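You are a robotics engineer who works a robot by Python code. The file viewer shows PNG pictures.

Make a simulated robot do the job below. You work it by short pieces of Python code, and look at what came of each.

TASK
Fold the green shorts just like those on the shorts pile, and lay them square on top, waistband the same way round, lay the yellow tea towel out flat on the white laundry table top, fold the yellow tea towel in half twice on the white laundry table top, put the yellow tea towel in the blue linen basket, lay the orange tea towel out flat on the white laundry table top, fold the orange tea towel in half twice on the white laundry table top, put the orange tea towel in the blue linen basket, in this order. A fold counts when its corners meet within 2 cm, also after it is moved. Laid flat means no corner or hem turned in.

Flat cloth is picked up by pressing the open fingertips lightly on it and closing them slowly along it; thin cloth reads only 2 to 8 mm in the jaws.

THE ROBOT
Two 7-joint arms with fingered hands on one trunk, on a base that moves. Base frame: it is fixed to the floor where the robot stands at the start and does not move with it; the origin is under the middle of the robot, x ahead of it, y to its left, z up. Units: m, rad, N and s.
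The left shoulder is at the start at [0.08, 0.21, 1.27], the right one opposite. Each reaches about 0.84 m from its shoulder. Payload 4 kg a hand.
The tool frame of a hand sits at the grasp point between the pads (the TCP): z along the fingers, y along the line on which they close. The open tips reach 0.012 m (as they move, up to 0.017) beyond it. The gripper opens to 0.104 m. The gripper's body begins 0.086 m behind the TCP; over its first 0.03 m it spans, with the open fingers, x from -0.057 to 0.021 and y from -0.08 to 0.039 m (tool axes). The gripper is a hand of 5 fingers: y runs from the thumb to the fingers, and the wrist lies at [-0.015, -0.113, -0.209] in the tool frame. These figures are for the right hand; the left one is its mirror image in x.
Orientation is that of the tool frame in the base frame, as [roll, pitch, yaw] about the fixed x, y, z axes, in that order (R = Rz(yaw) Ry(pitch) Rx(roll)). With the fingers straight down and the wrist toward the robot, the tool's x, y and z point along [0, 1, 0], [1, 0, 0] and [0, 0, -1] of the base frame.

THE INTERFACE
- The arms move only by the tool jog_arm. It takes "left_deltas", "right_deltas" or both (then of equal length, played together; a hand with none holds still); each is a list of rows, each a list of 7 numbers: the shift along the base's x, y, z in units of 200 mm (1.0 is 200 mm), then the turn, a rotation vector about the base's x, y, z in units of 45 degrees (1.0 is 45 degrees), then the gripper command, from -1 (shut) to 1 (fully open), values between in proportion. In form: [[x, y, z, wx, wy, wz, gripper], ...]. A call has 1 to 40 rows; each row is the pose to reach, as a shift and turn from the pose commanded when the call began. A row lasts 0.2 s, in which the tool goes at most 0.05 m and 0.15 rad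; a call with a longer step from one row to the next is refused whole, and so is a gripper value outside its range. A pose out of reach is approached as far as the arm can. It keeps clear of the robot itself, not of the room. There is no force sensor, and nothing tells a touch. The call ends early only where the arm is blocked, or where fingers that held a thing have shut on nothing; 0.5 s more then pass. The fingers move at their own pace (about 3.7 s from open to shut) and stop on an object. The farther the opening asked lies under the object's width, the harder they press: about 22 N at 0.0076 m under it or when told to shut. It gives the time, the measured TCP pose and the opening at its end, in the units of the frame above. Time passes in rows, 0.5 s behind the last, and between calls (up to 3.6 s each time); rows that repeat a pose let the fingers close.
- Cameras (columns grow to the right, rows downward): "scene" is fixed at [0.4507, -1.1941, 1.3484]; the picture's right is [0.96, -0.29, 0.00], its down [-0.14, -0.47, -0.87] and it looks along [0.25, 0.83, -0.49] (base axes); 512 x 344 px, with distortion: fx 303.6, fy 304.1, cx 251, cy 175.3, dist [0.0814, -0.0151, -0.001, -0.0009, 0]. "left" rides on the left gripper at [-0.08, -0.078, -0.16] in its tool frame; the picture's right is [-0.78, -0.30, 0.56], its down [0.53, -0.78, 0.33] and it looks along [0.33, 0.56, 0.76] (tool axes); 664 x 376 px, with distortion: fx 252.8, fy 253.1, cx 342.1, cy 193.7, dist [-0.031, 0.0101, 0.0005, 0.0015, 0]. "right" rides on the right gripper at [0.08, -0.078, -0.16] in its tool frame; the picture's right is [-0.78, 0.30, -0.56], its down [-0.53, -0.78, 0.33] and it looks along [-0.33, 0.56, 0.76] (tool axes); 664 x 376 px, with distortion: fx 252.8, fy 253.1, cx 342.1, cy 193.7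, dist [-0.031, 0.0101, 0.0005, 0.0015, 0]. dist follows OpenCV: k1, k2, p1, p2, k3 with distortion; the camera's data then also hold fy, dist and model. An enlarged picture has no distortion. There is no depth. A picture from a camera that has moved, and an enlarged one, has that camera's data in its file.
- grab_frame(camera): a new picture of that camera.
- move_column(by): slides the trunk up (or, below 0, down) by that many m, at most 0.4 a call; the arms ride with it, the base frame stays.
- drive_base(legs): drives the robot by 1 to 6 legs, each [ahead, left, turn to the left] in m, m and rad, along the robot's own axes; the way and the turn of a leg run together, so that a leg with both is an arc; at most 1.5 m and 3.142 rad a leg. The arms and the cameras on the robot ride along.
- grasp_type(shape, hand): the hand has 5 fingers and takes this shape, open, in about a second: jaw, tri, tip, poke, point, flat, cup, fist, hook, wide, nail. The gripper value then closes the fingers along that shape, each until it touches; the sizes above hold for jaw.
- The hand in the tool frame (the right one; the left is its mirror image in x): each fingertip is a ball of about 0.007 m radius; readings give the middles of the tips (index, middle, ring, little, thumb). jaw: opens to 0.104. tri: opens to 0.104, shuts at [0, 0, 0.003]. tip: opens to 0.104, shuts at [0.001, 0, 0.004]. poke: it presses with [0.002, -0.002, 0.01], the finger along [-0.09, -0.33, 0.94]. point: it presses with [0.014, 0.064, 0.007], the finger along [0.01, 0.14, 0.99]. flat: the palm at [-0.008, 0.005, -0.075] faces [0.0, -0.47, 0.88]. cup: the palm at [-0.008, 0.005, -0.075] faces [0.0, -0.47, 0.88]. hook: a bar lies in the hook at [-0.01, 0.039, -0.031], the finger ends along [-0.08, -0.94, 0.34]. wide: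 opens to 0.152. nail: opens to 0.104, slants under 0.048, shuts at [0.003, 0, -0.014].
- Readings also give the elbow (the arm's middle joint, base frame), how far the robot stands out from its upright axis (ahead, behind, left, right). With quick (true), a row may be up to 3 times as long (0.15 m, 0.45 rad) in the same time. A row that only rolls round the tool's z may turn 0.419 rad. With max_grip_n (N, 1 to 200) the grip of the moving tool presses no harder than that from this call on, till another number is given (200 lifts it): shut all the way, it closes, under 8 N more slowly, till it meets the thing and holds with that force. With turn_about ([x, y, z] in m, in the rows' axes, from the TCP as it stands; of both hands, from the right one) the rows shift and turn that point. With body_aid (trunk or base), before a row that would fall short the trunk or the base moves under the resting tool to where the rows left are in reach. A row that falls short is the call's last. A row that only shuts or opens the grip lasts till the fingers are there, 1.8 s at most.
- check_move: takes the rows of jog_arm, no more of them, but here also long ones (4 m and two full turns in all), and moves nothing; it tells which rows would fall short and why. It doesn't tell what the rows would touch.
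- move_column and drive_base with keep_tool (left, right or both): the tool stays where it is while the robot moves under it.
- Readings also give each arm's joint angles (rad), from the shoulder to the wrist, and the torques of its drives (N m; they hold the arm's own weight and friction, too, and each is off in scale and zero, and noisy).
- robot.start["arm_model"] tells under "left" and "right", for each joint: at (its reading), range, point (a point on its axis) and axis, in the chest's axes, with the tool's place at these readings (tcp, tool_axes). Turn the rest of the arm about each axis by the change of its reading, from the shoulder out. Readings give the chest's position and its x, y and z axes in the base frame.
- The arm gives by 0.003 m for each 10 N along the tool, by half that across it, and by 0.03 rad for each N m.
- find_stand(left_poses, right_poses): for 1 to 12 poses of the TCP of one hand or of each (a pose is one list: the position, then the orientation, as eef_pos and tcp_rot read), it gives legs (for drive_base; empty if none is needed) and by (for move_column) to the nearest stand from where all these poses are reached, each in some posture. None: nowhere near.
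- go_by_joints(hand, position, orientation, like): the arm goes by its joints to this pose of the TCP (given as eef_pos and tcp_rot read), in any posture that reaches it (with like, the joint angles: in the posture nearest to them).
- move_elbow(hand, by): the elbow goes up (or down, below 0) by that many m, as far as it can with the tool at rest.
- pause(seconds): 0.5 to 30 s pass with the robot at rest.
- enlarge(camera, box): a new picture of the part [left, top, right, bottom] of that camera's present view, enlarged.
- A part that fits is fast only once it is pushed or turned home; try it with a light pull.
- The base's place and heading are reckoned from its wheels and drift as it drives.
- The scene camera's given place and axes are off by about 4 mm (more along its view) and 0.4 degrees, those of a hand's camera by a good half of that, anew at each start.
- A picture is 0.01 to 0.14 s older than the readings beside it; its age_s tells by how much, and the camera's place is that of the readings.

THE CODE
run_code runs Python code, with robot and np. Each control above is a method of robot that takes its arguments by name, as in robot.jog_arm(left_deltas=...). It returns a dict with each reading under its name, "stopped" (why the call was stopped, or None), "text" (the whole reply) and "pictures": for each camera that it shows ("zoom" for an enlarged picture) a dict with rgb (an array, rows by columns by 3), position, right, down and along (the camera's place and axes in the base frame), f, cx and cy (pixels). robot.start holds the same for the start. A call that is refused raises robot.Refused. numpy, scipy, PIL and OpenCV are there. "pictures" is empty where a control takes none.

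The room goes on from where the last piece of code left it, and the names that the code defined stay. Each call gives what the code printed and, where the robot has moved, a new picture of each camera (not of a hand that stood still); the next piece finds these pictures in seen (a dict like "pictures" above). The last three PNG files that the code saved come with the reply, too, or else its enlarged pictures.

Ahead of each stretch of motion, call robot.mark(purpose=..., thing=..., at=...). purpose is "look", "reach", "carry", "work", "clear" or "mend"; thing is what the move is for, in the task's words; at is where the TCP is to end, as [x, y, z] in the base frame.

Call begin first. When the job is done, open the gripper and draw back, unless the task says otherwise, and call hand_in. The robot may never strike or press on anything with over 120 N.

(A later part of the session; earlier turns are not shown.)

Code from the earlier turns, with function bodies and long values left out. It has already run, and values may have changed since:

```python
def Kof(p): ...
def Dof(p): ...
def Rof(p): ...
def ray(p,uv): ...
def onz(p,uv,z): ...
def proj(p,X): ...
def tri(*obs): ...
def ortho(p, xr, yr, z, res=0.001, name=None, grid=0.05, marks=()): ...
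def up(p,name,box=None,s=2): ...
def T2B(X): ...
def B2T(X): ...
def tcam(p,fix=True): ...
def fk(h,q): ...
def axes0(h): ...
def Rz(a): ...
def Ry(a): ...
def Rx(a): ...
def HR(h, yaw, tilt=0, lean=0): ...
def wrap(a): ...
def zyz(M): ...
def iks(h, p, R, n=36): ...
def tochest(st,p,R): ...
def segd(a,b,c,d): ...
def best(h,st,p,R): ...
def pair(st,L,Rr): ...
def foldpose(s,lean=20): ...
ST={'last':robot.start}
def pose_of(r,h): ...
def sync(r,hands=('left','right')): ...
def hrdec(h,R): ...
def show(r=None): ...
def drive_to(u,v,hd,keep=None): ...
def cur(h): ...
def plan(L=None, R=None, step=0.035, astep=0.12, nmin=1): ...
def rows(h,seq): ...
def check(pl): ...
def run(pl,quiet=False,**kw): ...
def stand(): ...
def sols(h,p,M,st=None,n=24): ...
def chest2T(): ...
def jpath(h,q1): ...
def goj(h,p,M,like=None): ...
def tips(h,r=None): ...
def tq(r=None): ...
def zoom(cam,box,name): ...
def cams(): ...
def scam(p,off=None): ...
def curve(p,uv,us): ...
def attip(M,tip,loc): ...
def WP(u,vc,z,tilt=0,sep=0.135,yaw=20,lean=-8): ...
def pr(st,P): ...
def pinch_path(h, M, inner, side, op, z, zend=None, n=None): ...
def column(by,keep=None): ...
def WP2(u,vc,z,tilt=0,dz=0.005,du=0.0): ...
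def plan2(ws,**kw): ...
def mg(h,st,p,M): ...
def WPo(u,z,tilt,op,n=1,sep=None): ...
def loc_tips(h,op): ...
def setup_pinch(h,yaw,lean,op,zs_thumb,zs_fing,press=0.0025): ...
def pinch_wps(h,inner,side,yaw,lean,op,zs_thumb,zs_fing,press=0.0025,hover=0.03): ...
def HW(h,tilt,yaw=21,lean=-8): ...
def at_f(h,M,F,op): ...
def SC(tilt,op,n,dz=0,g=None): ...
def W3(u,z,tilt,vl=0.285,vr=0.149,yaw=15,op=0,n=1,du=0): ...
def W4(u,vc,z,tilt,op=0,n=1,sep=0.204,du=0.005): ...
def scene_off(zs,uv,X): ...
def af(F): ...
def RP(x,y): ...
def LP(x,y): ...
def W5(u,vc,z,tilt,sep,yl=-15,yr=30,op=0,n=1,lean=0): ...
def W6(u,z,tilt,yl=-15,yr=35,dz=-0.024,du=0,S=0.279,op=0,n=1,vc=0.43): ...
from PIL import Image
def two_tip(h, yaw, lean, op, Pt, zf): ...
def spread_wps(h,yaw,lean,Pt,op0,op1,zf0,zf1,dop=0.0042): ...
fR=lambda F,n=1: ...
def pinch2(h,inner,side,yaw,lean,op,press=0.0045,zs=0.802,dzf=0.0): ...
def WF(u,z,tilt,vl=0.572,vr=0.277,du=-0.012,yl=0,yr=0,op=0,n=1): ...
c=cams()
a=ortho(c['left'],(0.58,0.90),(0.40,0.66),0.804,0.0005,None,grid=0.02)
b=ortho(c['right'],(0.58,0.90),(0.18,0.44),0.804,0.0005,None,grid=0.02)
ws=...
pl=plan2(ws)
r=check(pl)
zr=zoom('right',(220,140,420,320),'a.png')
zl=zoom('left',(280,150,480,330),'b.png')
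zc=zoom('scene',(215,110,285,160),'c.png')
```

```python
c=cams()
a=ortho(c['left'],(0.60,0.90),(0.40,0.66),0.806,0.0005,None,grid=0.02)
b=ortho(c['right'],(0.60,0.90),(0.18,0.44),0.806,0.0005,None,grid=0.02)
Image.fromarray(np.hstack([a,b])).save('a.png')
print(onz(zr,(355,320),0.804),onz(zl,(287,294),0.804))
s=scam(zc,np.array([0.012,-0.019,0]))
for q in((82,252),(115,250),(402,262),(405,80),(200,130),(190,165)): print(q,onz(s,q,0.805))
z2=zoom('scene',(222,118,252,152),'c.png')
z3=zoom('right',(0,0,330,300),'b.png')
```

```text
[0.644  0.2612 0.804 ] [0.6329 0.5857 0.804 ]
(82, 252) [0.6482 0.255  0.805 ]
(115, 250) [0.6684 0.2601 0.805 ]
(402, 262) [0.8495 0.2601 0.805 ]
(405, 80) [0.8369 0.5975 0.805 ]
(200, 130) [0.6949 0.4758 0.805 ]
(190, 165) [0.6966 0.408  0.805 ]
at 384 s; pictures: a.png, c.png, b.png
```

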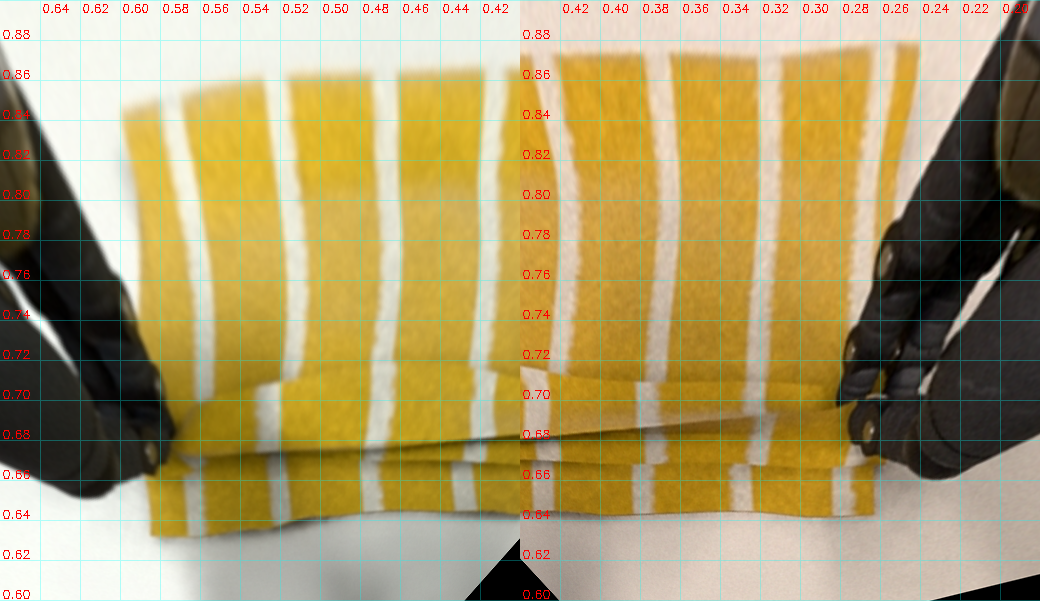

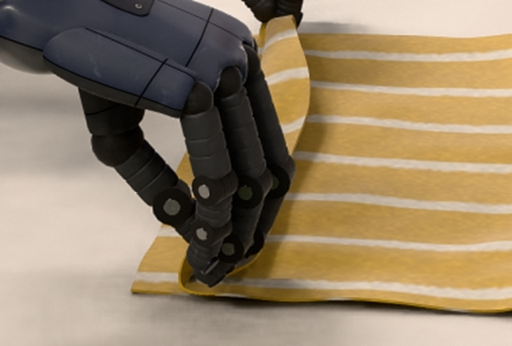

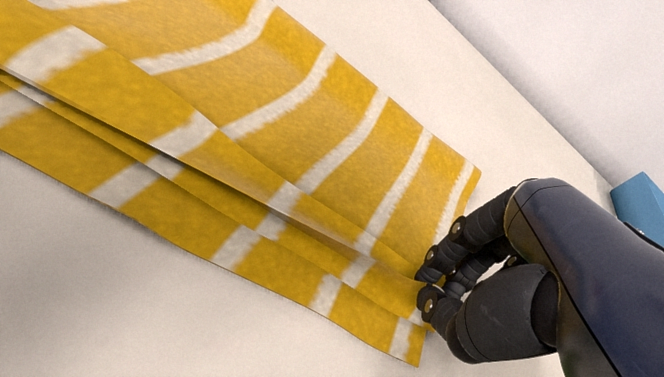

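```python
k=dict(vl=0.572,vr=0.274,du=-0.012)
ws=[WF(0.685,0.86,10,n=2,**k),WF(0.75,0.93,8,n=3,**k),WF(0.815,0.985,4,n=3,**k),WF(0.868,0.992,3,n=3,**k),WF(0.868,0.992,3,n=1,**k),WF(0.845,0.980,4,n=2,**k),WF(0.822,0.955,6,n=2,**k),WF(0.80,0.932,8,n=2,**k)]
pl=plan2(ws); r=check(pl); print(r['text'][:40])
robot.mark(purpose='mend',thing='yellow tea towel',at=T2B([0.794,0.572,0.932]).tolist())
run(pl)
zc=zoom('scene',(215,100,295,160),'c.png')
```

```text
18 rows: every row is in reach
left fingertips at the last pose, as now bent (base frame): [[0.963, 0.217, 0.928], [0.961, 0.233, 0.93], [0.963, 0.249, 0.932], [0.969, 0.263, 0.945], [0.954, 0.222, 0.934]]
right fingertips at the last pose, as now bent (base frame): [[0.863, -0.054, 0.929], [0.852, -0.069, 0.93], [0.843, -0.083, 0.932], [0.837, -0.097, 0.944], [0.85, -0.054, 0.933]]
every row is in reach
left fingertips at
t 388.2 stopped None base [0.2191 0.4312] 0.1 chest z 1.2705
left T [0.7941 0.5718 0.9326] err mm [ 0.1 -0.2  0.6] rot err 0.2 open 0.0 q [0.293, 0.41, -0.567, 1.635, -0.01, -1.223, 0.325] elbow [0.3975 0.6788 0.9891]
right T [0.8058 0.2734 0.9318] err mm [-0.2 -0.6 -0.2] rot err 0.3 open 0.0046 q [0.335, 0.45, -0.593, 1.59, 0.035, -1.208, 0.305] elbow [0.407  0.1697 0.993 ]
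at 388 s; pictures: scene, right, left, c.png
```

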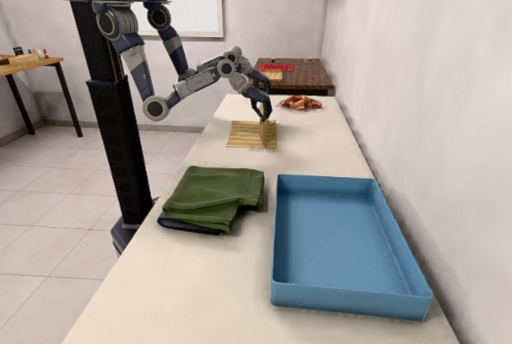

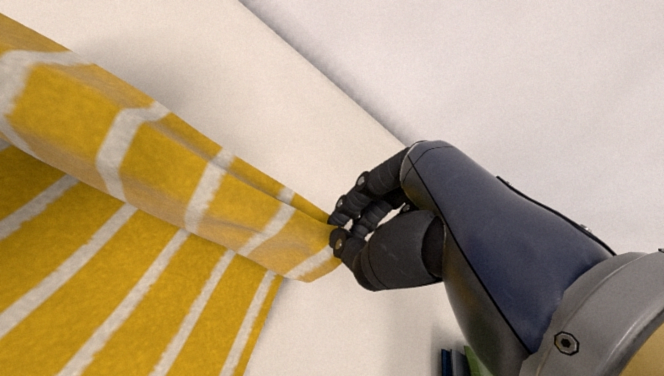

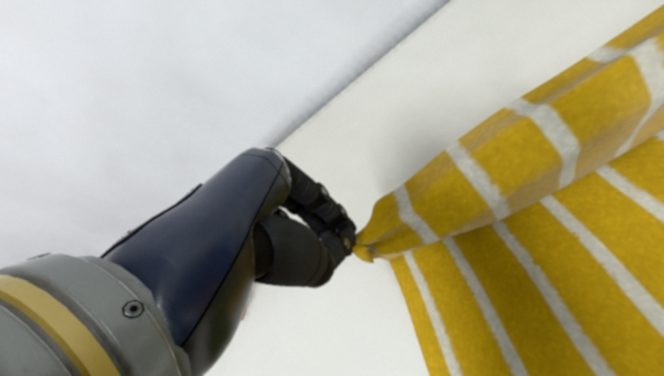

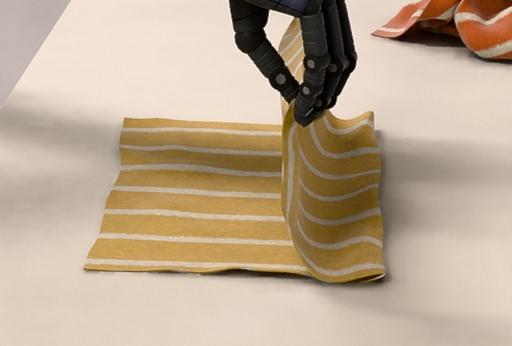

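```python
s=scam(zc,np.array([0.012,-0.019,0]))
print(onz(s,(84,269),0.804),onz(s,(386,276),0.809),onz(s,(124,118),0.804),onz(s,(374,113),0.818), onz(s,(381,185),0.815))
z2=zoom('scene',(255,110,285,155),'c.png')
```

```text
[0.65   0.2546 0.804 ] [0.8773 0.2537 0.809 ] [0.6272 0.5954 0.804 ] [0.8573 0.592  0.818 ] [0.8686 0.4222 0.815 ]
at 388 s; pictures: c.png
```

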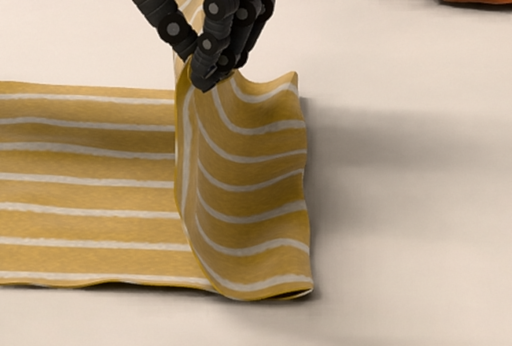

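```python
ws=[WF(0.752,0.884,10,vl=0.572,vr=0.276,du=-0.016,n=3),WF(0.715,0.845,10,vl=0.572,vr=0.277,du=-0.018,n=3),WF(0.698,0.820,10,vl=0.572,vr=0.277,du=-0.018,n=2)]
pl=plan2(ws)
robot.mark(purpose='work',thing='yellow tea towel',at=T2B([0.689,0.572,0.82]).tolist())
run(pl)
c=cams()
a=ortho(c['left'],(0.60,0.90),(0.40,0.66),0.806,0.0005,None,grid=0.02)
b=ortho(c['right'],(0.60,0.90),(0.18,0.44),0.806,0.0005,None,grid=0.02)
Image.fromarray(np.hstack([a,b])).save('a.png')
zc=zoom('scene',(215,110,285,160),'c.png')
z2=zoom('scene',(222,118,258,152),'b.png')
```

```text
t 390.7 stopped None base [0.2191 0.4312] 0.1 chest z 1.2706
left T [0.6891 0.5723 0.8208] err mm [0.1 0.3 0.8] rot err 0.2 open 0.0 q [0.389, -0.14, -0.529, 1.73, -0.209, -0.796, 0.188] elbow [0.2435 0.6247 0.976 ]
right T [0.7079 0.2756 0.8214] err mm [ 0.9 -1.4  1.4] rot err 0.3 open 0.0046 q [0.443, -0.075, -0.567, 1.682, -0.162, -0.801, 0.171] elbow [0.2617 0.2253 0.973 ]
at 391 s; pictures: scene, right, left, a.png, c.png, b.png
```

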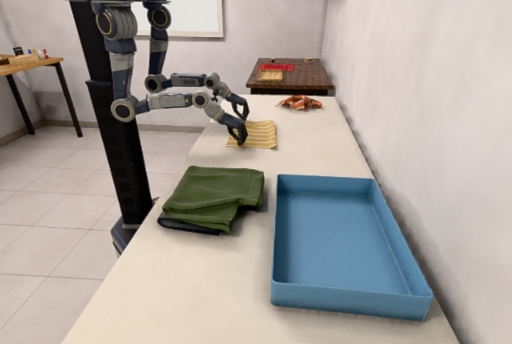

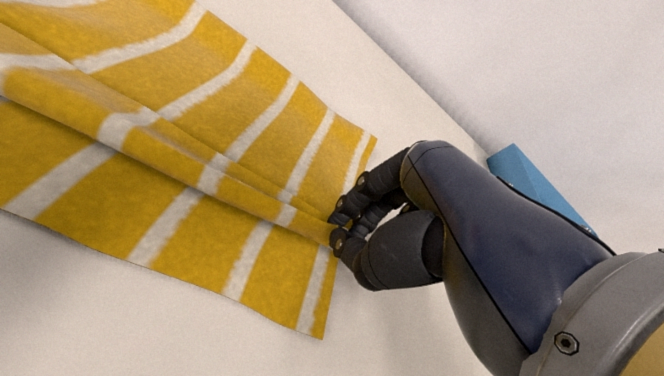

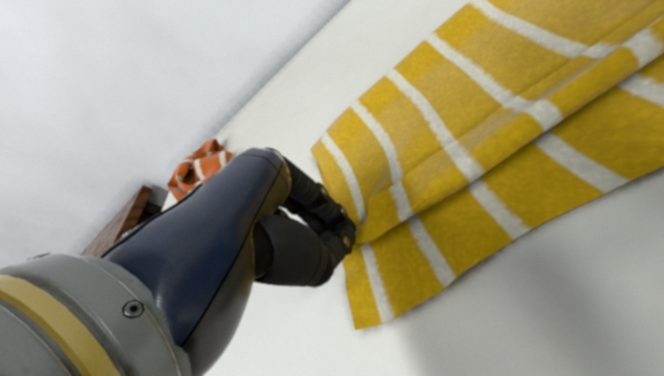

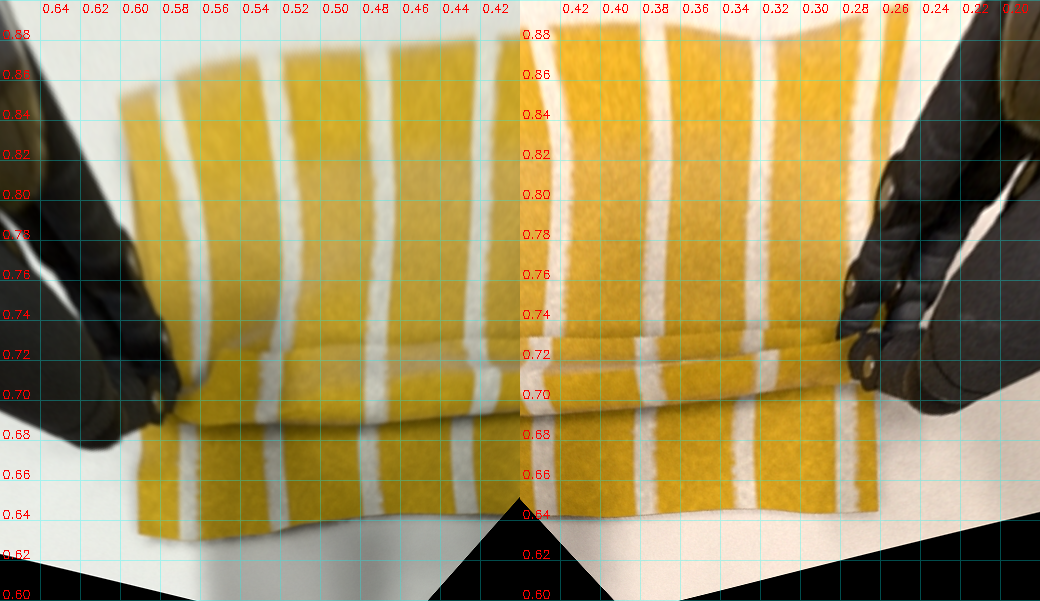

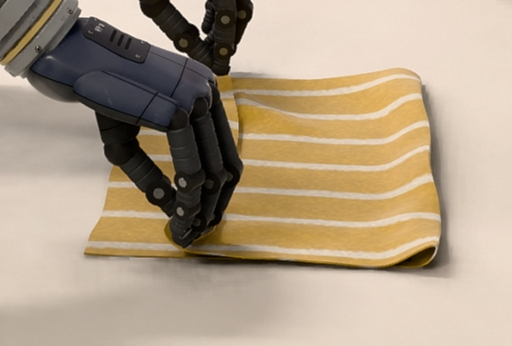

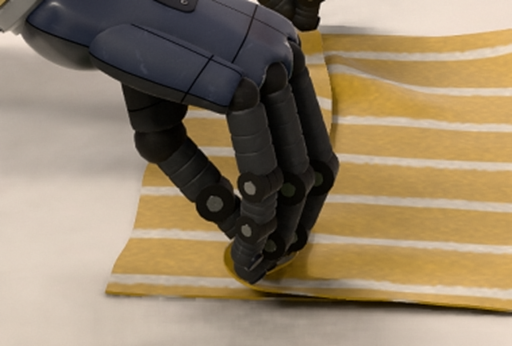

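```python
s=scam(zc,np.array([0.012,-0.019,0]))
print(onz(s,(85,253),0.804),onz(s,(441,240),0.812),onz(s,(421,78),0.815),onz(s,(421,78),0.81),onz(s,(400,69),0.825))
z2=zoom('scene',(255,112,285,135),'b.png'); zl=zoom('left',(290,110,420,260),'a.png')
print(tri((scam(z2,np.array([0.012,-0.019,0])),(300,150)),(c['left'],(311,150))))
```

```text
[0.6499 0.2558 0.804 ] [0.873  0.2806 0.812 ] [0.8496 0.5747 0.815 ] [0.8493 0.589  0.81  ] [0.834  0.5645 0.825 ]
(array([0.8454, 0.5987, 0.8048]), [0.002, 0.002])
at 391 s; pictures: b.png, a.png
```

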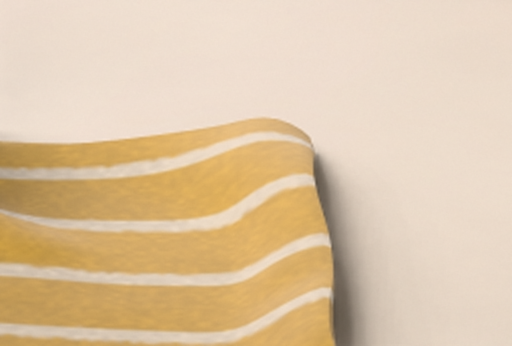

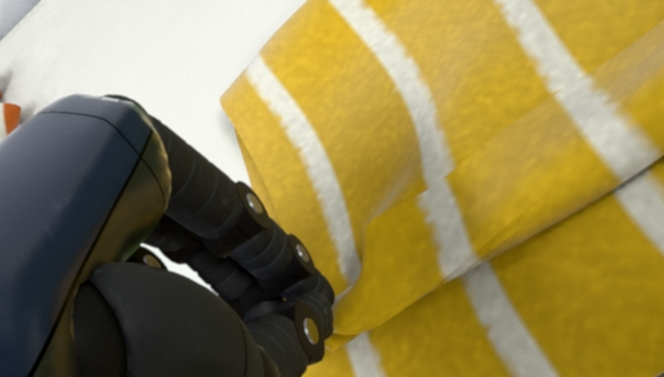

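```python
k=dict(vl=0.572,vr=0.277,du=-0.018)
ws=[WF(0.702,0.824,8,op=0.02,n=4,**k),WF(0.712,0.832,0,op=0.055,n=7,**k)]
pl=plan2(ws)
robot.mark(purpose='work',thing='yellow tea towel',at=T2B([0.703,0.572,0.832]).tolist())
run(pl)
zr=zoom('right',(200,140,420,340),'a.png'); zl=zoom('left',(280,150,500,350),'b.png'); zc=zoom('scene',(222,118,258,152),'c.png')
```

```text
t 393.4 stopped None base [0.2191 0.4312] 0.1 chest z 1.2705
left T [0.7028 0.5721 0.8321] err mm [-0.2  0.1  0.1] rot err 0.4 open 0.0541 q [0.36, 0.066, -0.565, 1.688, -0.106, -1.105, 0.237] elbow [0.3004 0.6494 0.97  ]
right T [0.7213 0.2763 0.8317] err mm [ 0.3 -0.7 -0.3] rot err 0.4 open 0.0538 q [0.393, 0.136, -0.599, 1.628, -0.07, -1.103, 0.234] elbow [0.3194 0.1983 0.971 ]
at 393 s; pictures: scene, right, left, a.png, b.png, c.png
```

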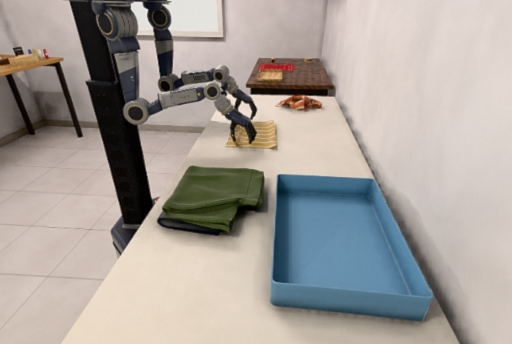

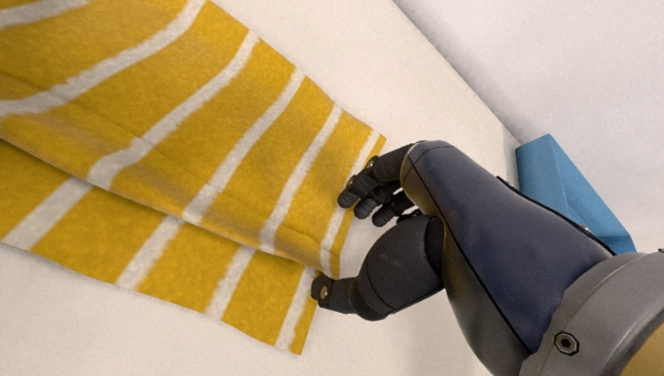

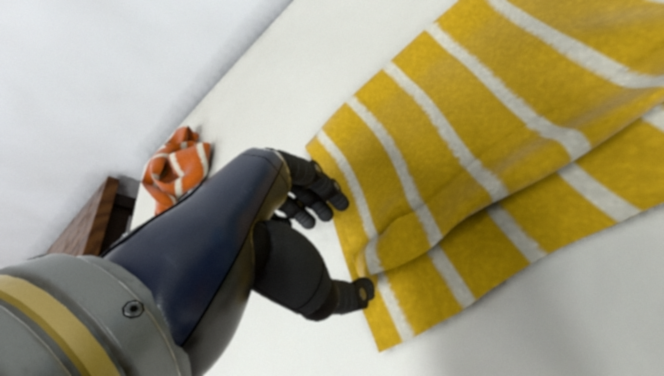

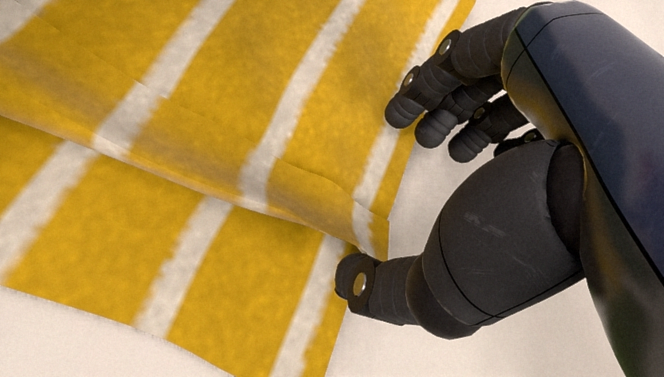

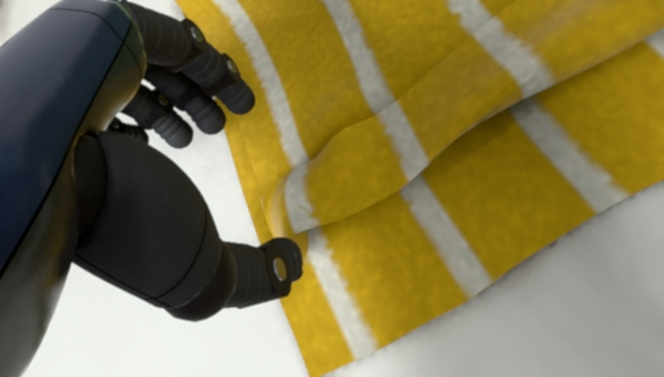

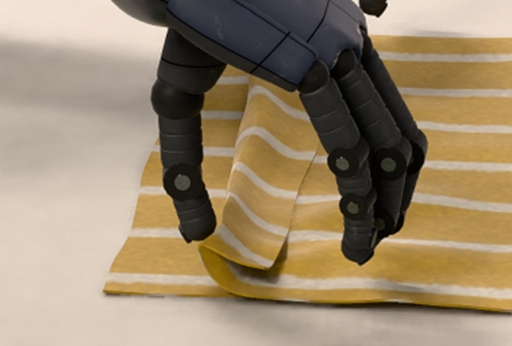

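```python
op=0.055
ML=HR('left',0,-15,0); MR=HR('right',0,-15,0)
fL=lambda F,n=1,M=ML:(at_f('left',M,F,op),M,op,n)
fR=lambda F,n=1,M=MR:(at_f('right',M,F,op),M,op,n)
Ls=[fL([0.730,0.578,0.8125],3),fL([0.665,0.584,0.8125],7),fL([0.640,0.586,0.8120],3),fL([0.632,0.586,0.835],2),fL([0.665,0.586,0.88],2,HR('left',0,0,0))]
Rs=[fR([0.745,0.269,0.8125],3),fR([0.678,0.269,0.8125],7),fR([0.652,0.269,0.8120],3),fR([0.644,0.269,0.835],2),fR([0.677,0.269,0.88],2,HR('right',0,0,0))]
pl=plan(L=Ls,R=Rs); r=check(pl); print(r['text'][:40])
robot.mark(purpose='work',thing='yellow tea towel',at=T2B(Ls[2][0]).tolist())
run(pl)
c=cams()
a=ortho(c['left'],(0.58,0.90),(0.40,0.66),0.806,0.0005,None,grid=0.02)
b=ortho(c['right'],(0.58,0.90),(0.18,0.44),0.806,0.0005,None,grid=0.02)
Image.fromarray(np.hstack([a,b])).save('a.png')
zc=zoom('scene',(215,110,285,160),'c.png')
```

```text
18 rows: every row is in reach
left fingertips at the last pose, as now bent (base frame): [[0.831, 0.272, 0.881], [0.838, 0.288, 0.881], [0.845, 0.303, 0.885], [0.853, 0.316, 0.897], [0.77, 0.304, 0.882]]
right fingertips at the last pose, as now bent (base frame): [[0.734, 0.004, 0.88], [0.728, -0.012, 0.88], [0.721, -0.028, 0.884], [0.718, -0.042, 0.896], [0.667, 0.025, 0.881]]
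every row is in reach
left fingertips at
t 398.1 stopped None base [0.2191 0.4312] 0.1 chest z 1.27
left T [0.6294 0.5759 0.8849] err mm [-0.6  0.4  0.5] rot err 0.2 open 0.0545 q [0.412, -0.152, -0.569, 2.04, -0.164, -1.267, 0.124] elbow [0.2398 0.6232 0.976 ]
right T [0.6412 0.2788 0.8838] err mm [-0.8 -0.7 -0.6] rot err 0.1 open 0.0545 q [0.452, -0.106, -0.607, 2.004, -0.145, -1.274, 0.129] elbow [0.2526 0.2291 0.974 ]
at 398 s; pictures: scene, right, left, a.png, c.png
```

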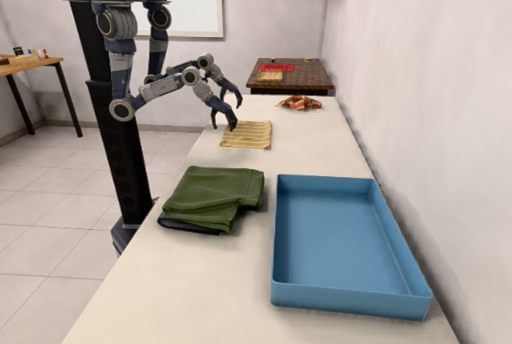

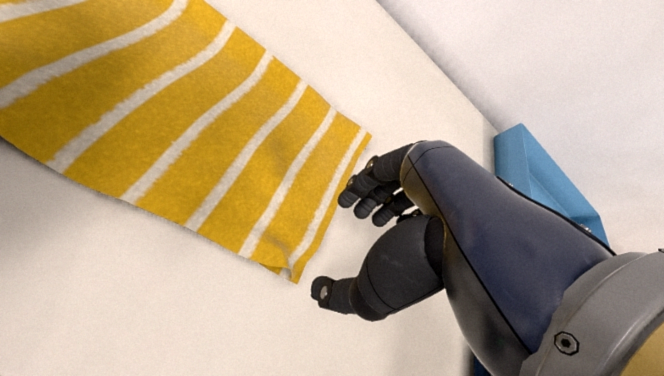

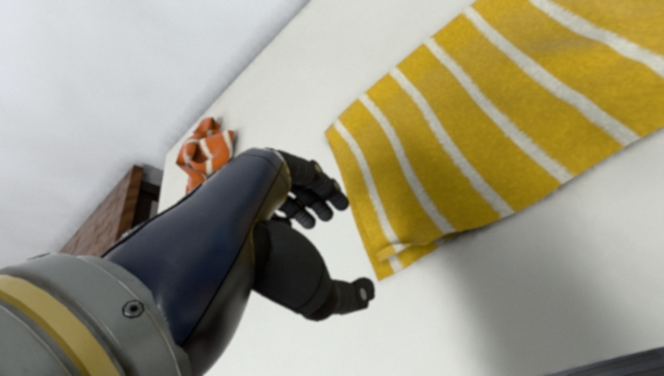

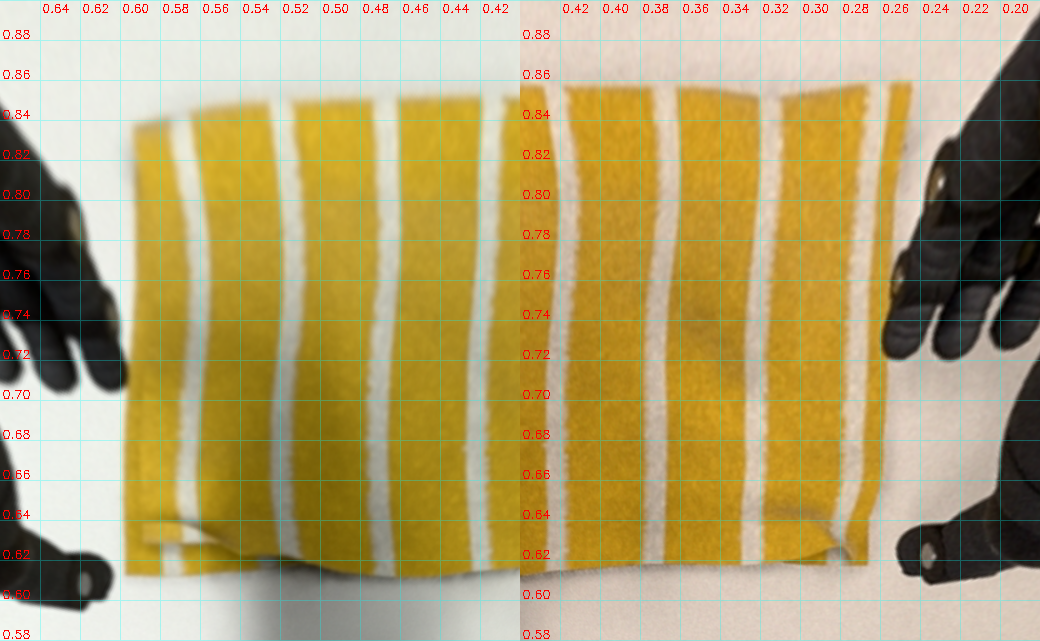

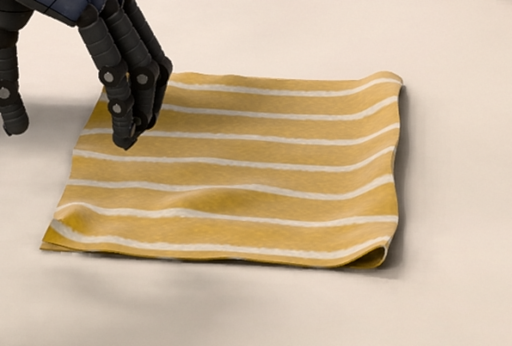

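```python
zr=zoom('right',(230,220,330,300),'a.png'); zl=zoom('left',(350,210,470,300),'b.png'); zc=zoom('scene',(217,130,241,150),'c.png')
```

```text
at 398 s; pictures: a.png, b.png, c.png
```

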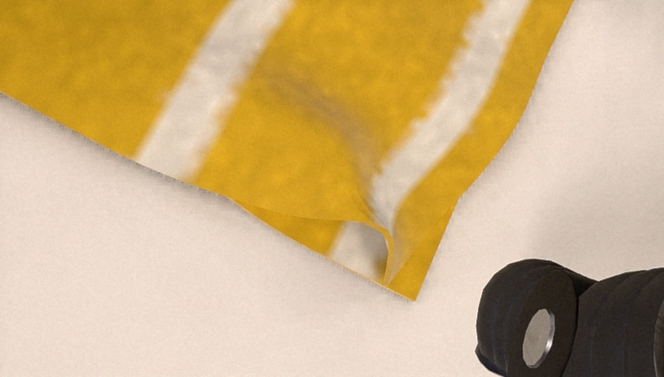

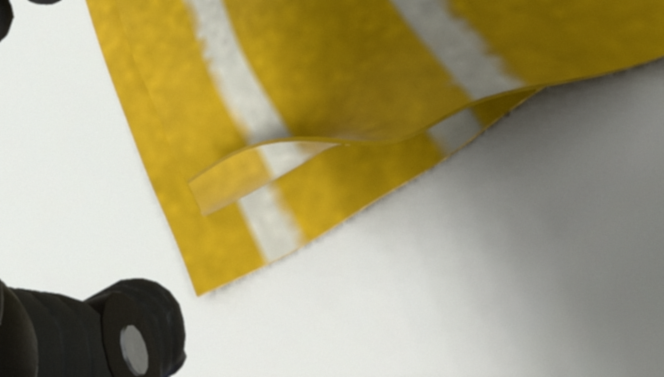

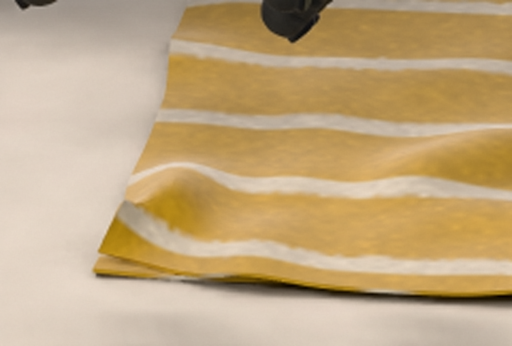

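```python
print(onz(zr,(415,301),0.804),onz(zr,(388,287),0.806),onz(zl,(197,295),0.804),onz(zl,(205,214),0.806))
op=0.055
ML=HR('left',0,-15,0); MR=HR('right',0,-15,12)
fL=lambda F,n=1,M=ML:(at_f('left',M,F,op),M,op,n)
iR=lambda F,n=1,M=MR:(np.array(F)-M@loc_tips('right',op)[0],M,op,n)
P=[0.6255,0.2715]
Ls=[fL([0.650,0.579,0.835],3),fL([0.646,0.579,0.8140],3),fL([0.622,0.579,0.8125],4),fL([0.621,0.579,0.8068],2),fL([0.620,0.588,0.8068],3),fL([0.620,0.588,0.8068],6),fL([0.620,0.588,0.83],2),fL([0.665,0.586,0.88],2,HR('left',0,0,0))]
Rs=[iR(P+[0.825],3),iR(P+[0.8062],3),iR(P+[0.8062]),iR(P+[0.8062]),iR(P+[0.8062]),iR(P+[0.8062]),iR(P+[0.83]),iR([0.677,0.28,0.88],2,HR('right',0,0,0))]
pl=plan(L=Ls,R=Rs); r=check(pl); print(r['text'][:40])
if 'every row' in r['text']:
    robot.mark(purpose='work',thing='yellow tea towel',at=T2B(Ls[4][0]).tolist())
    run(pl)
    c=cams()
    a=ortho(c['left'],(0.58,0.90),(0.38,0.64),0.806,0.0005,None,grid=0.02)
    b=ortho(c['right'],(0.58,0.90),(0.22,0.48),0.806,0.0005,None,grid=0.02)
    Image.fromarray(np.hstack([a,b])).save('c.png')
    zr=zoom('right',(230,220,330,300),'a.png'); zl=zoom('left',(350,210,470,300),'b.png')
```

```text
[0.6179 0.2648 0.804 ] [0.6175 0.2722 0.806 ] [0.6129 0.5984 0.804 ] [0.6286 0.5879 0.806 ]
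26 rows: every row is in reach
left fingertips at the last pose, as now bent (base frame): [[0.832, 0.272, 0.881], [0.838, 0.288, 0.881], [0.845, 0.303, 0.885], [0.853, 0.316, 0.897], [0.77, 0.304, 0.882]]
right fingertips at the last pose, as now bent (base frame): [[0.732, -0.001, 0.88], [0.726, -0.017, 0.88], [0.719, -0.033, 0.884], [0.715, -0.047, 0.896], [0.665, 0.02, 0.881]]
every row is in reach
left fingertips at
t 403.9 stopped None base [0.2191 0.4312] 0.1 chest z 1.27
left T [0.6296 0.5759 0.8852] err mm [-0.4  0.4  0.8] rot err 0.1 open 0.055 q [0.387, -0.148, -0.548, 2.04, -0.162, -1.269, 0.127] elbow [0.2403 0.6245 0.976 ]
right T [0.642  0.2729 0.8836] err mm [ 0.  -1.1 -0.4] rot err 0.3 open 0.0564 q [0.443, -0.103, -0.576, 2.004, -0.127, -1.276, 0.106] elbow [0.2539 0.2285 0.973 ]
at 404 s; pictures: scene, right, c.png, a.png, b.png
```

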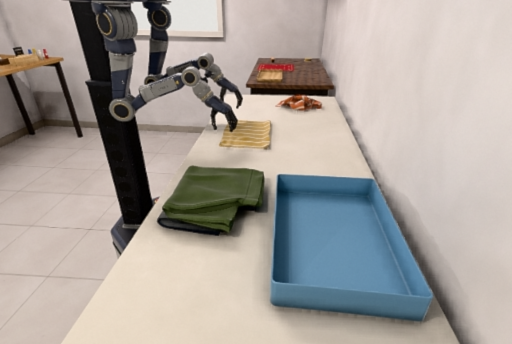

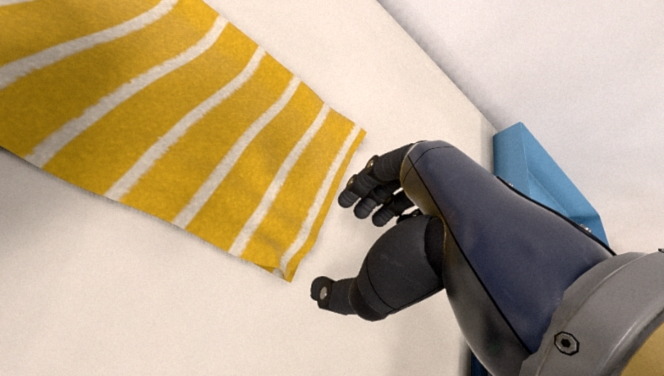

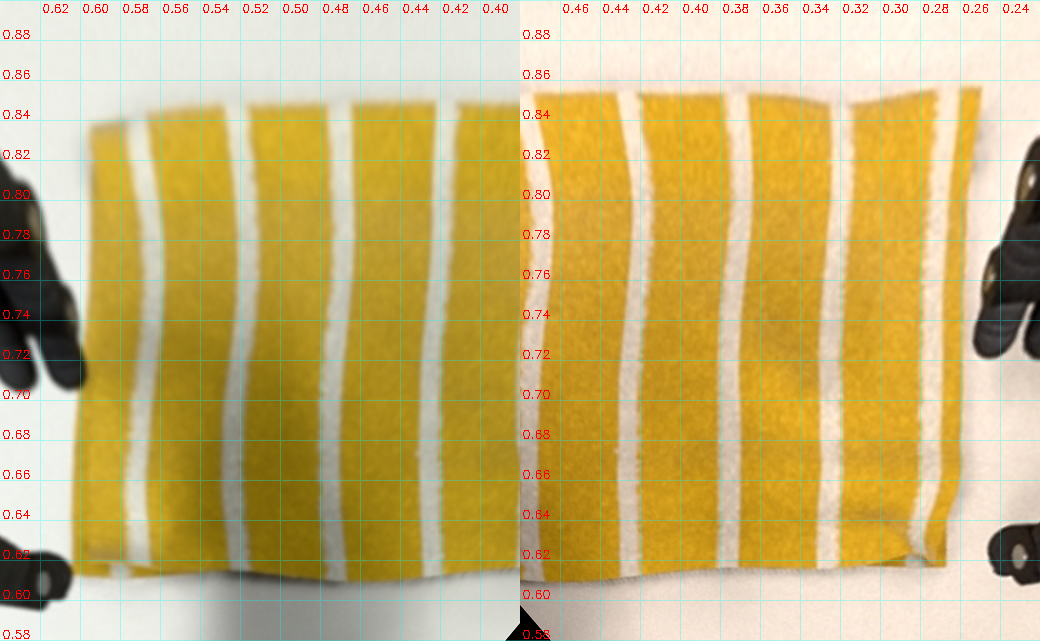

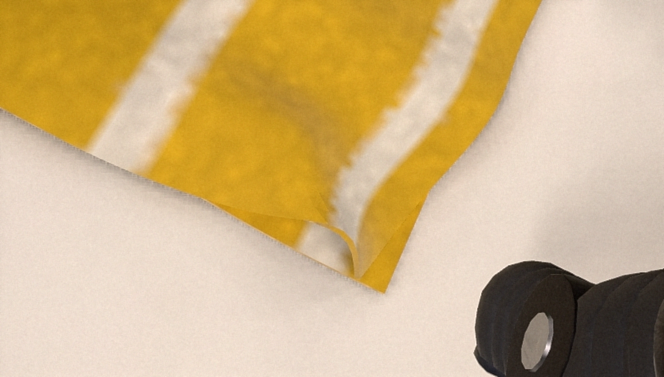

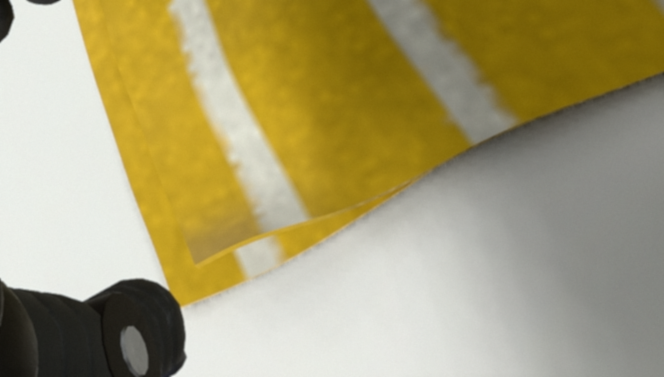

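```python
def PP(un,uf,v,z,near,tilt=0,yl=-90,yr=90,ll=0,lr=0,dv=0):
    Rt=Rx(np.radians(tilt))  # tilt>0: tips point toward +v
    pl_=np.array([un if near=='left' else uf,v+(0 if near=='left' else dv),z]); pr_=np.array([uf if near=='left' else un,v+(dv if near=='left' else 0),z])
    return (pl_,Rt@HR('left',yl,0,ll)),(pr_,Rt@HR('right',yr,0,lr))
for near in('left','right'):
  for st in((0.219,0.431,0,1.27),(0.30,0.35,0,1.27),(0.30,0.35,0,1.37)):
    print(near,st,[pr(st,PP(0.635,0.80,v,z,near,t)) for v,z,t in((0.43,0.81,0),(0.43,0.98,0),(0.33,0.92,15),(0.22,0.82,25))])
for near in('left','right'):
  for st in((0.40,-0.3,0,1.27),(0.40,-0.3,0,1.2),(0.40,-0.2,0,1.27)):
    print(near,st,[pr(st,PP(0.92,1.085,v,z,near,t)) for v,z,t in((-0.1,1.0,0),(-0.25,0.88,15),(-0.30,0.82,20),(-0.45,0.82,20))])
print(ST['last']['text'][:1500])
```

```text
left (0.219, 0.431, 0, 1.27) [(0.71, 0.32, 0.165), (0.74, 0.73, 0.165), (0.91, 0.62, 0.165), (0.38, None, None)]
left (0.3, 0.35, 0, 1.27) [(0.54, 0.79, 0.165), (0.54, 0.73, 0.165), (0.78, 0.57, 0.165), (0.76, 0.67, 0.165)]
left (0.3, 0.35, 0, 1.37) [(0.55, 0.26, 0.165), (0.51, 0.96, 0.165), (0.74, 0.67, 0.165), (0.84, None, None)]
right (0.219, 0.431, 0, 1.27) [(0.31, 0.71, 0.165), (0.73, 0.74, 0.165), (0.22, 0.66, 0.165), (None, 0.62, None)]
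right (0.3, 0.35, 0, 1.27) [(0.72, 0.71, 0.165), (0.74, 0.74, 0.165), (0.85, 0.52, 0.165), (0.3, 0.48, 0.165)]
right (0.3, 0.35, 0, 1.37) [(0.57, 0.79, 0.165), (0.77, 0.8, 0.165), (0.89, 0.52, 0.165), (None, 0.5, None)]
left (0.4, -0.3, 0, 1.27) [(0.7, None, None), (0.82, None, None), (0.78, None, None), (None, None, None)]
left (0.4, -0.3, 0, 1.2) [(0.58, None, None), (0.75, None, None), (0.83, None, None), (0.37, None, None)]
left (0.4, -0.2, 0, 1.27) [(0.7, None, None), (0.85, None, None), (0.42, None, None), (None, None, None)]
right (0.4, -0.3, 0, 1.27) [(None, 0.68, None), (None, 0.7, None), (None, 0.5, None), (None, 0.57, None)]
right (0.4, -0.3, 0, 1.2) [(None, 0.58, None), (None, 0.57, None), (None, 0.59, None), (None, 0.59, None)]
right (0.4, -0.2, 0, 1.27) [(None, 0.7, None), (None, 0.5, None), (None, 0.55, None), (None, 0.3, None)]
time: 403.9
left_eef_pos: [0.8021, 0.2911, 0.8852]
left_tcp_rot: [3.142, 0.0, 1.18]
left_opening: 0.055
left_shape: jaw
left_fingertips: [[-0.0057, 0.0353, 0.0042], [0.011, 0.0343, 0.0041], [0.0277, 0.0345, -0.0007], [0.0431, 0.0373, -0.0127], [0.0003, -0.0352, 0.0028]]
left_joint angles: [0.387, -0.148, -0.548, 2.04, -0.162, -1.269, 0.127]
left_joint torques: [0.18, 3.08, -0.29, 5.75, -0.24, 0.89, -0.05]
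left_elbow: [0.461, 0.485, 0.976]
right_eef_pos: [0.6976, 0.0064, 0.8836]
right_tcp_rot: [-3.138, -0.002, 1.18]
right_opening: 0.0564
right_shape: jaw
right_fingertips: [[0.0057, 0.0345, 0.004], [-0.0101, 0.0352, 0.0036], [-0.0277, 0.0346, -0.0007], [-0.0431, 0.0368, -0.012], [0.0004, -0.0355, 0.0024]]
right_joint angles: [0.443, -0.103, -0.576, 2.004, -0.127, -1.276, 0.106]
right_joint torques: [-0.3, 2.45, -0.22, 6.14, -0.18, 0.97, -0.02]
right_elbow: [0.322, 0.114, 0.973]
left joints allow a turn about the tool's z of: [4.014, -1.047]
right joints allow a turn about the tool's z of: [1.222, -4.014]
trunk travel left (down, up): [-0.645, 0.195]
robot x, y, heading: [0.3674, 0.3145, -0.391]
stands out: [0.49, 0.27, 0.29, 0.3]
chest position: [0.3699, 0.31, 1.27]
chest axes: [[0.9238, -0.3828, -0.0014], [0.3828, 0.9238, 0.0], [0.0013, -0.0006, 1.0]]
at 404 s; pictures: none, as the robot has not moved
```

```python
def maxu(h,st,v,z,M):
    b=None
    for u in np.arange(0.95,1.16,0.01):
        m=mg(h,st,np.array([u,v,z]),M)
        if m is not None and m>0.12: b=round(u,2)
    return b
for h,sg in(('left',-1),('right',1)):
  for yaw in(90,70):
    for lean in(0,12,25):
        print(h,yaw,lean,[[maxu(h,(0.405,-0.3,0,cz),-0.3-sg*dv,0.82,HR(h,sg*yaw,0,lean)) for dv in(-0.1,0.0,0.1,0.2)] for cz in(1.27,1.17)])
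```

```text
left 90 0 [[np.float64(0.97), np.float64(1.0), np.float64(1.01), np.float64(1.0)], [np.float64(1.01), np.float64(1.03), np.float64(1.04), np.float64(1.03)]]
left 90 12 [[np.float64(1.01), np.float64(1.04), np.float64(1.05), np.float64(1.04)], [np.float64(1.05), np.float64(1.08), np.float64(1.08), np.float64(1.07)]]
left 90 25 [[np.float64(1.05), np.float64(1.08), np.float64(1.09), np.float64(1.08)], [np.float64(1.09), np.float64(1.12), np.float64(1.13), np.float64(1.12)]]
left 70 0 [[np.float64(1.01), np.float64(1.04), np.float64(1.05), np.float64(1.04)], [np.float64(1.05), np.float64(1.07), np.float64(1.08), np.float64(1.07)]]
left 70 12 [[np.float64(1.04), np.float64(1.07), np.float64(1.09), np.float64(1.08)], [np.float64(1.08), np.float64(1.11), np.float64(1.12), np.float64(1.11)]]
left 70 25 [[np.float64(1.07), np.float64(1.11), np.float64(1.12), np.float64(1.12)], [np.float64(1.11), np.float64(1.15), np.float64(1.15), np.float64(1.15)]]
right 90 0 [[np.float64(0.97), np.float64(1.0), np.float64(1.01), np.float64(1.0)], [np.float64(1.01), np.float64(1.03), np.float64(1.04), np.float64(1.03)]]
right 90 12 [[np.float64(1.01), np.float64(1.04), np.float64(1.05), np.float64(1.04)], [np.float64(1.05), np.float64(1.08), np.float64(1.08), np.float64(1.07)]]
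right 90 25 [[np.float64(1.05), np.float64(1.08), np.float64(1.09), np.float64(1.08)], [np.float64(1.09), np.float64(1.12), np.float64(1.13), np.float64(1.12)]]
right 70 0 [[np.float64(1.01), np.float64(1.04), np.float64(1.05), np.float64(1.04)], [np.float64(1.05), np.float64(1.07), np.float64(1.08), np.float64(1.07)]]
right 70 12 [[np.float64(1.04), np.float64(1.07), np.float64(1.09), np.float64(1.08)], [np.float64(1.08), np.float64(1.11), np.float64(1.12), np.float64(1.11)]]
right 70 25 [[np.float64(1.07), np.float64(1.11), np.float64(1.12), np.float64(1.12)], [np.float64(1.11), np.float64(1.15), np.float64(1.15), np.float64(1.15)]]
at 404 s; pictures: none, as the robot has not moved
```

```python
robot.mark(purpose='reach',thing='yellow tea towel',at=T2B([0.63,0.434,0.87]).tolist())
drive_to(0.29,0.35,0)
op=0.075
pL,_,_=cur('left'); pR,_,_=cur('right'); print(pL,pR)
Ls=[([0.66,0.485,0.89],HR('left',-50,0,0),op),([0.632,0.436,0.87],HR('left',-90,0,0),op)]
Rs=[([0.785,0.29,0.89],HR('right',45,0,0),op),([0.805,0.425,0.87],HR('right',90,0,0),op)]
pl=plan(L=Ls,R=Rs); r=check(pl); print(r['text'][:400])
```

```text
t 405.7 stopped None base [0.2919 0.3448] -0.25 chest z 1.27
left T [0.7012 0.4914 0.885 ] err mm [0. 0. 0.] rot err 0.0 open 0.055 q [0.387, -0.148, -0.548, 2.039, -0.164, -1.269, 0.129] elbow [0.3124 0.5418 0.976 ]
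right T [0.7119 0.1884 0.884 ] err mm [0. 0. 0.] rot err 0.0 open 0.0564 q [0.443, -0.108, -0.574, 2.007, -0.131, -1.271, 0.105] elbow [0.3225 0.1466 0.974 ]
[0.7012 0.4914 0.885 ] [0.7119 0.1884 0.884 ]
15 rows: every row is in reach
left fingertips at the last pose, as now bent (base frame): [[0.732, 0.131, 0.866], [0.748, 0.126, 0.866], [0.763, 0.118, 0.87], [0.776, 0.111, 0.882], [0.764, 0.194, 0.867]]
right fingertips at the last pose, as now bent (base frame): [[0.915, 0.119, 0.866], [0.93, 0.113, 0.866], [0.946, 0.106, 0.87], [0.961, 0.102, 0.882], [0.893, 0.051, 0.867]]
every row is in reach
left fingertips at the last pose, as now bent (base frame): [[0.732, 0.131, 0.866], [0.748, 0.126, 0.866], [0.763, 0.118, 0.87], [0.776, 0.111, 0.882], [0.764, 0.194, 0.867]]
right fingertips at the last pose, as now bent (base frame): [[0.915, 0.119, 0.866], [0.93, 0.113, 0.866], [0.946, 0.106, 0.87], [0.961, 0.102, 0.882], [0.893, 0.051, 0.867]]
at 406 s; pictures: scene, right, left
```

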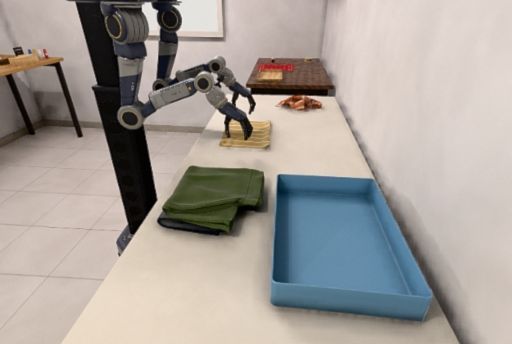

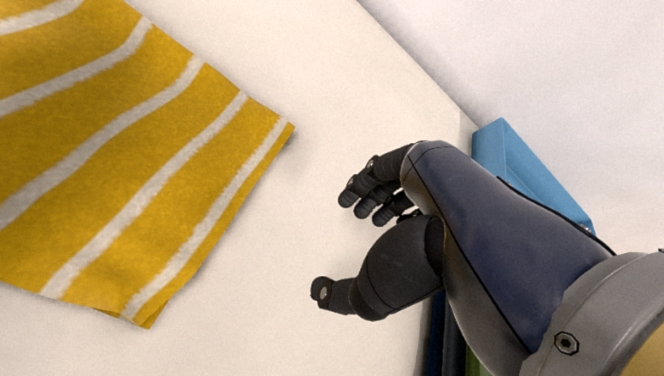

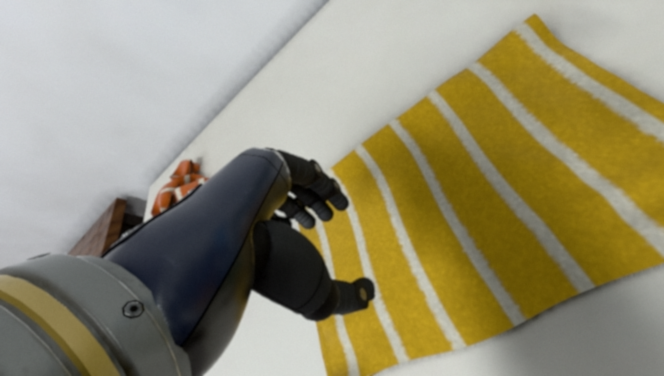

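```python
c0=cams()
run(pl)
c=cams()
a=ortho(c['left'],(0.58,0.90),(0.24,0.64),0.806,0.0006,None,grid=0.02)
b=ortho(c['right'],(0.58,0.90),(0.24,0.64),0.806,0.0006,None,grid=0.02)
Image.fromarray(np.hstack([a,b])).save('a.png')
a=ortho(c0['left'],(0.58,0.90),(0.24,0.64),0.806,0.0006,None,grid=0.02)
b=ortho(c0['right'],(0.58,0.90),(0.24,0.64),0.806,0.0006,None,grid=0.02)
Image.fromarray(np.hstack([a,b])).save('b.png')
```

```text
t 409.3 stopped None base [0.2917 0.3449] -0.25 chest z 1.27
left T [0.6313 0.4364 0.8703] err mm [-0.7  0.4  0.3] rot err 0.2 open 0.0743 q [0.33, 0.042, -0.358, 1.841, 0.681, -1.798, -1.351] elbow [0.3653 0.5605 0.97  ]
right T [0.8051 0.4254 0.8697] err mm [ 0.1  0.4 -0.3] rot err 0.2 open 0.0784 q [-0.068, 0.798, -0.677, 0.946, 1.011, -1.258, -1.045] elbow [0.5759 0.1357 1.049 ]
at 409 s; pictures: scene, right, left, a.png, b.png
```

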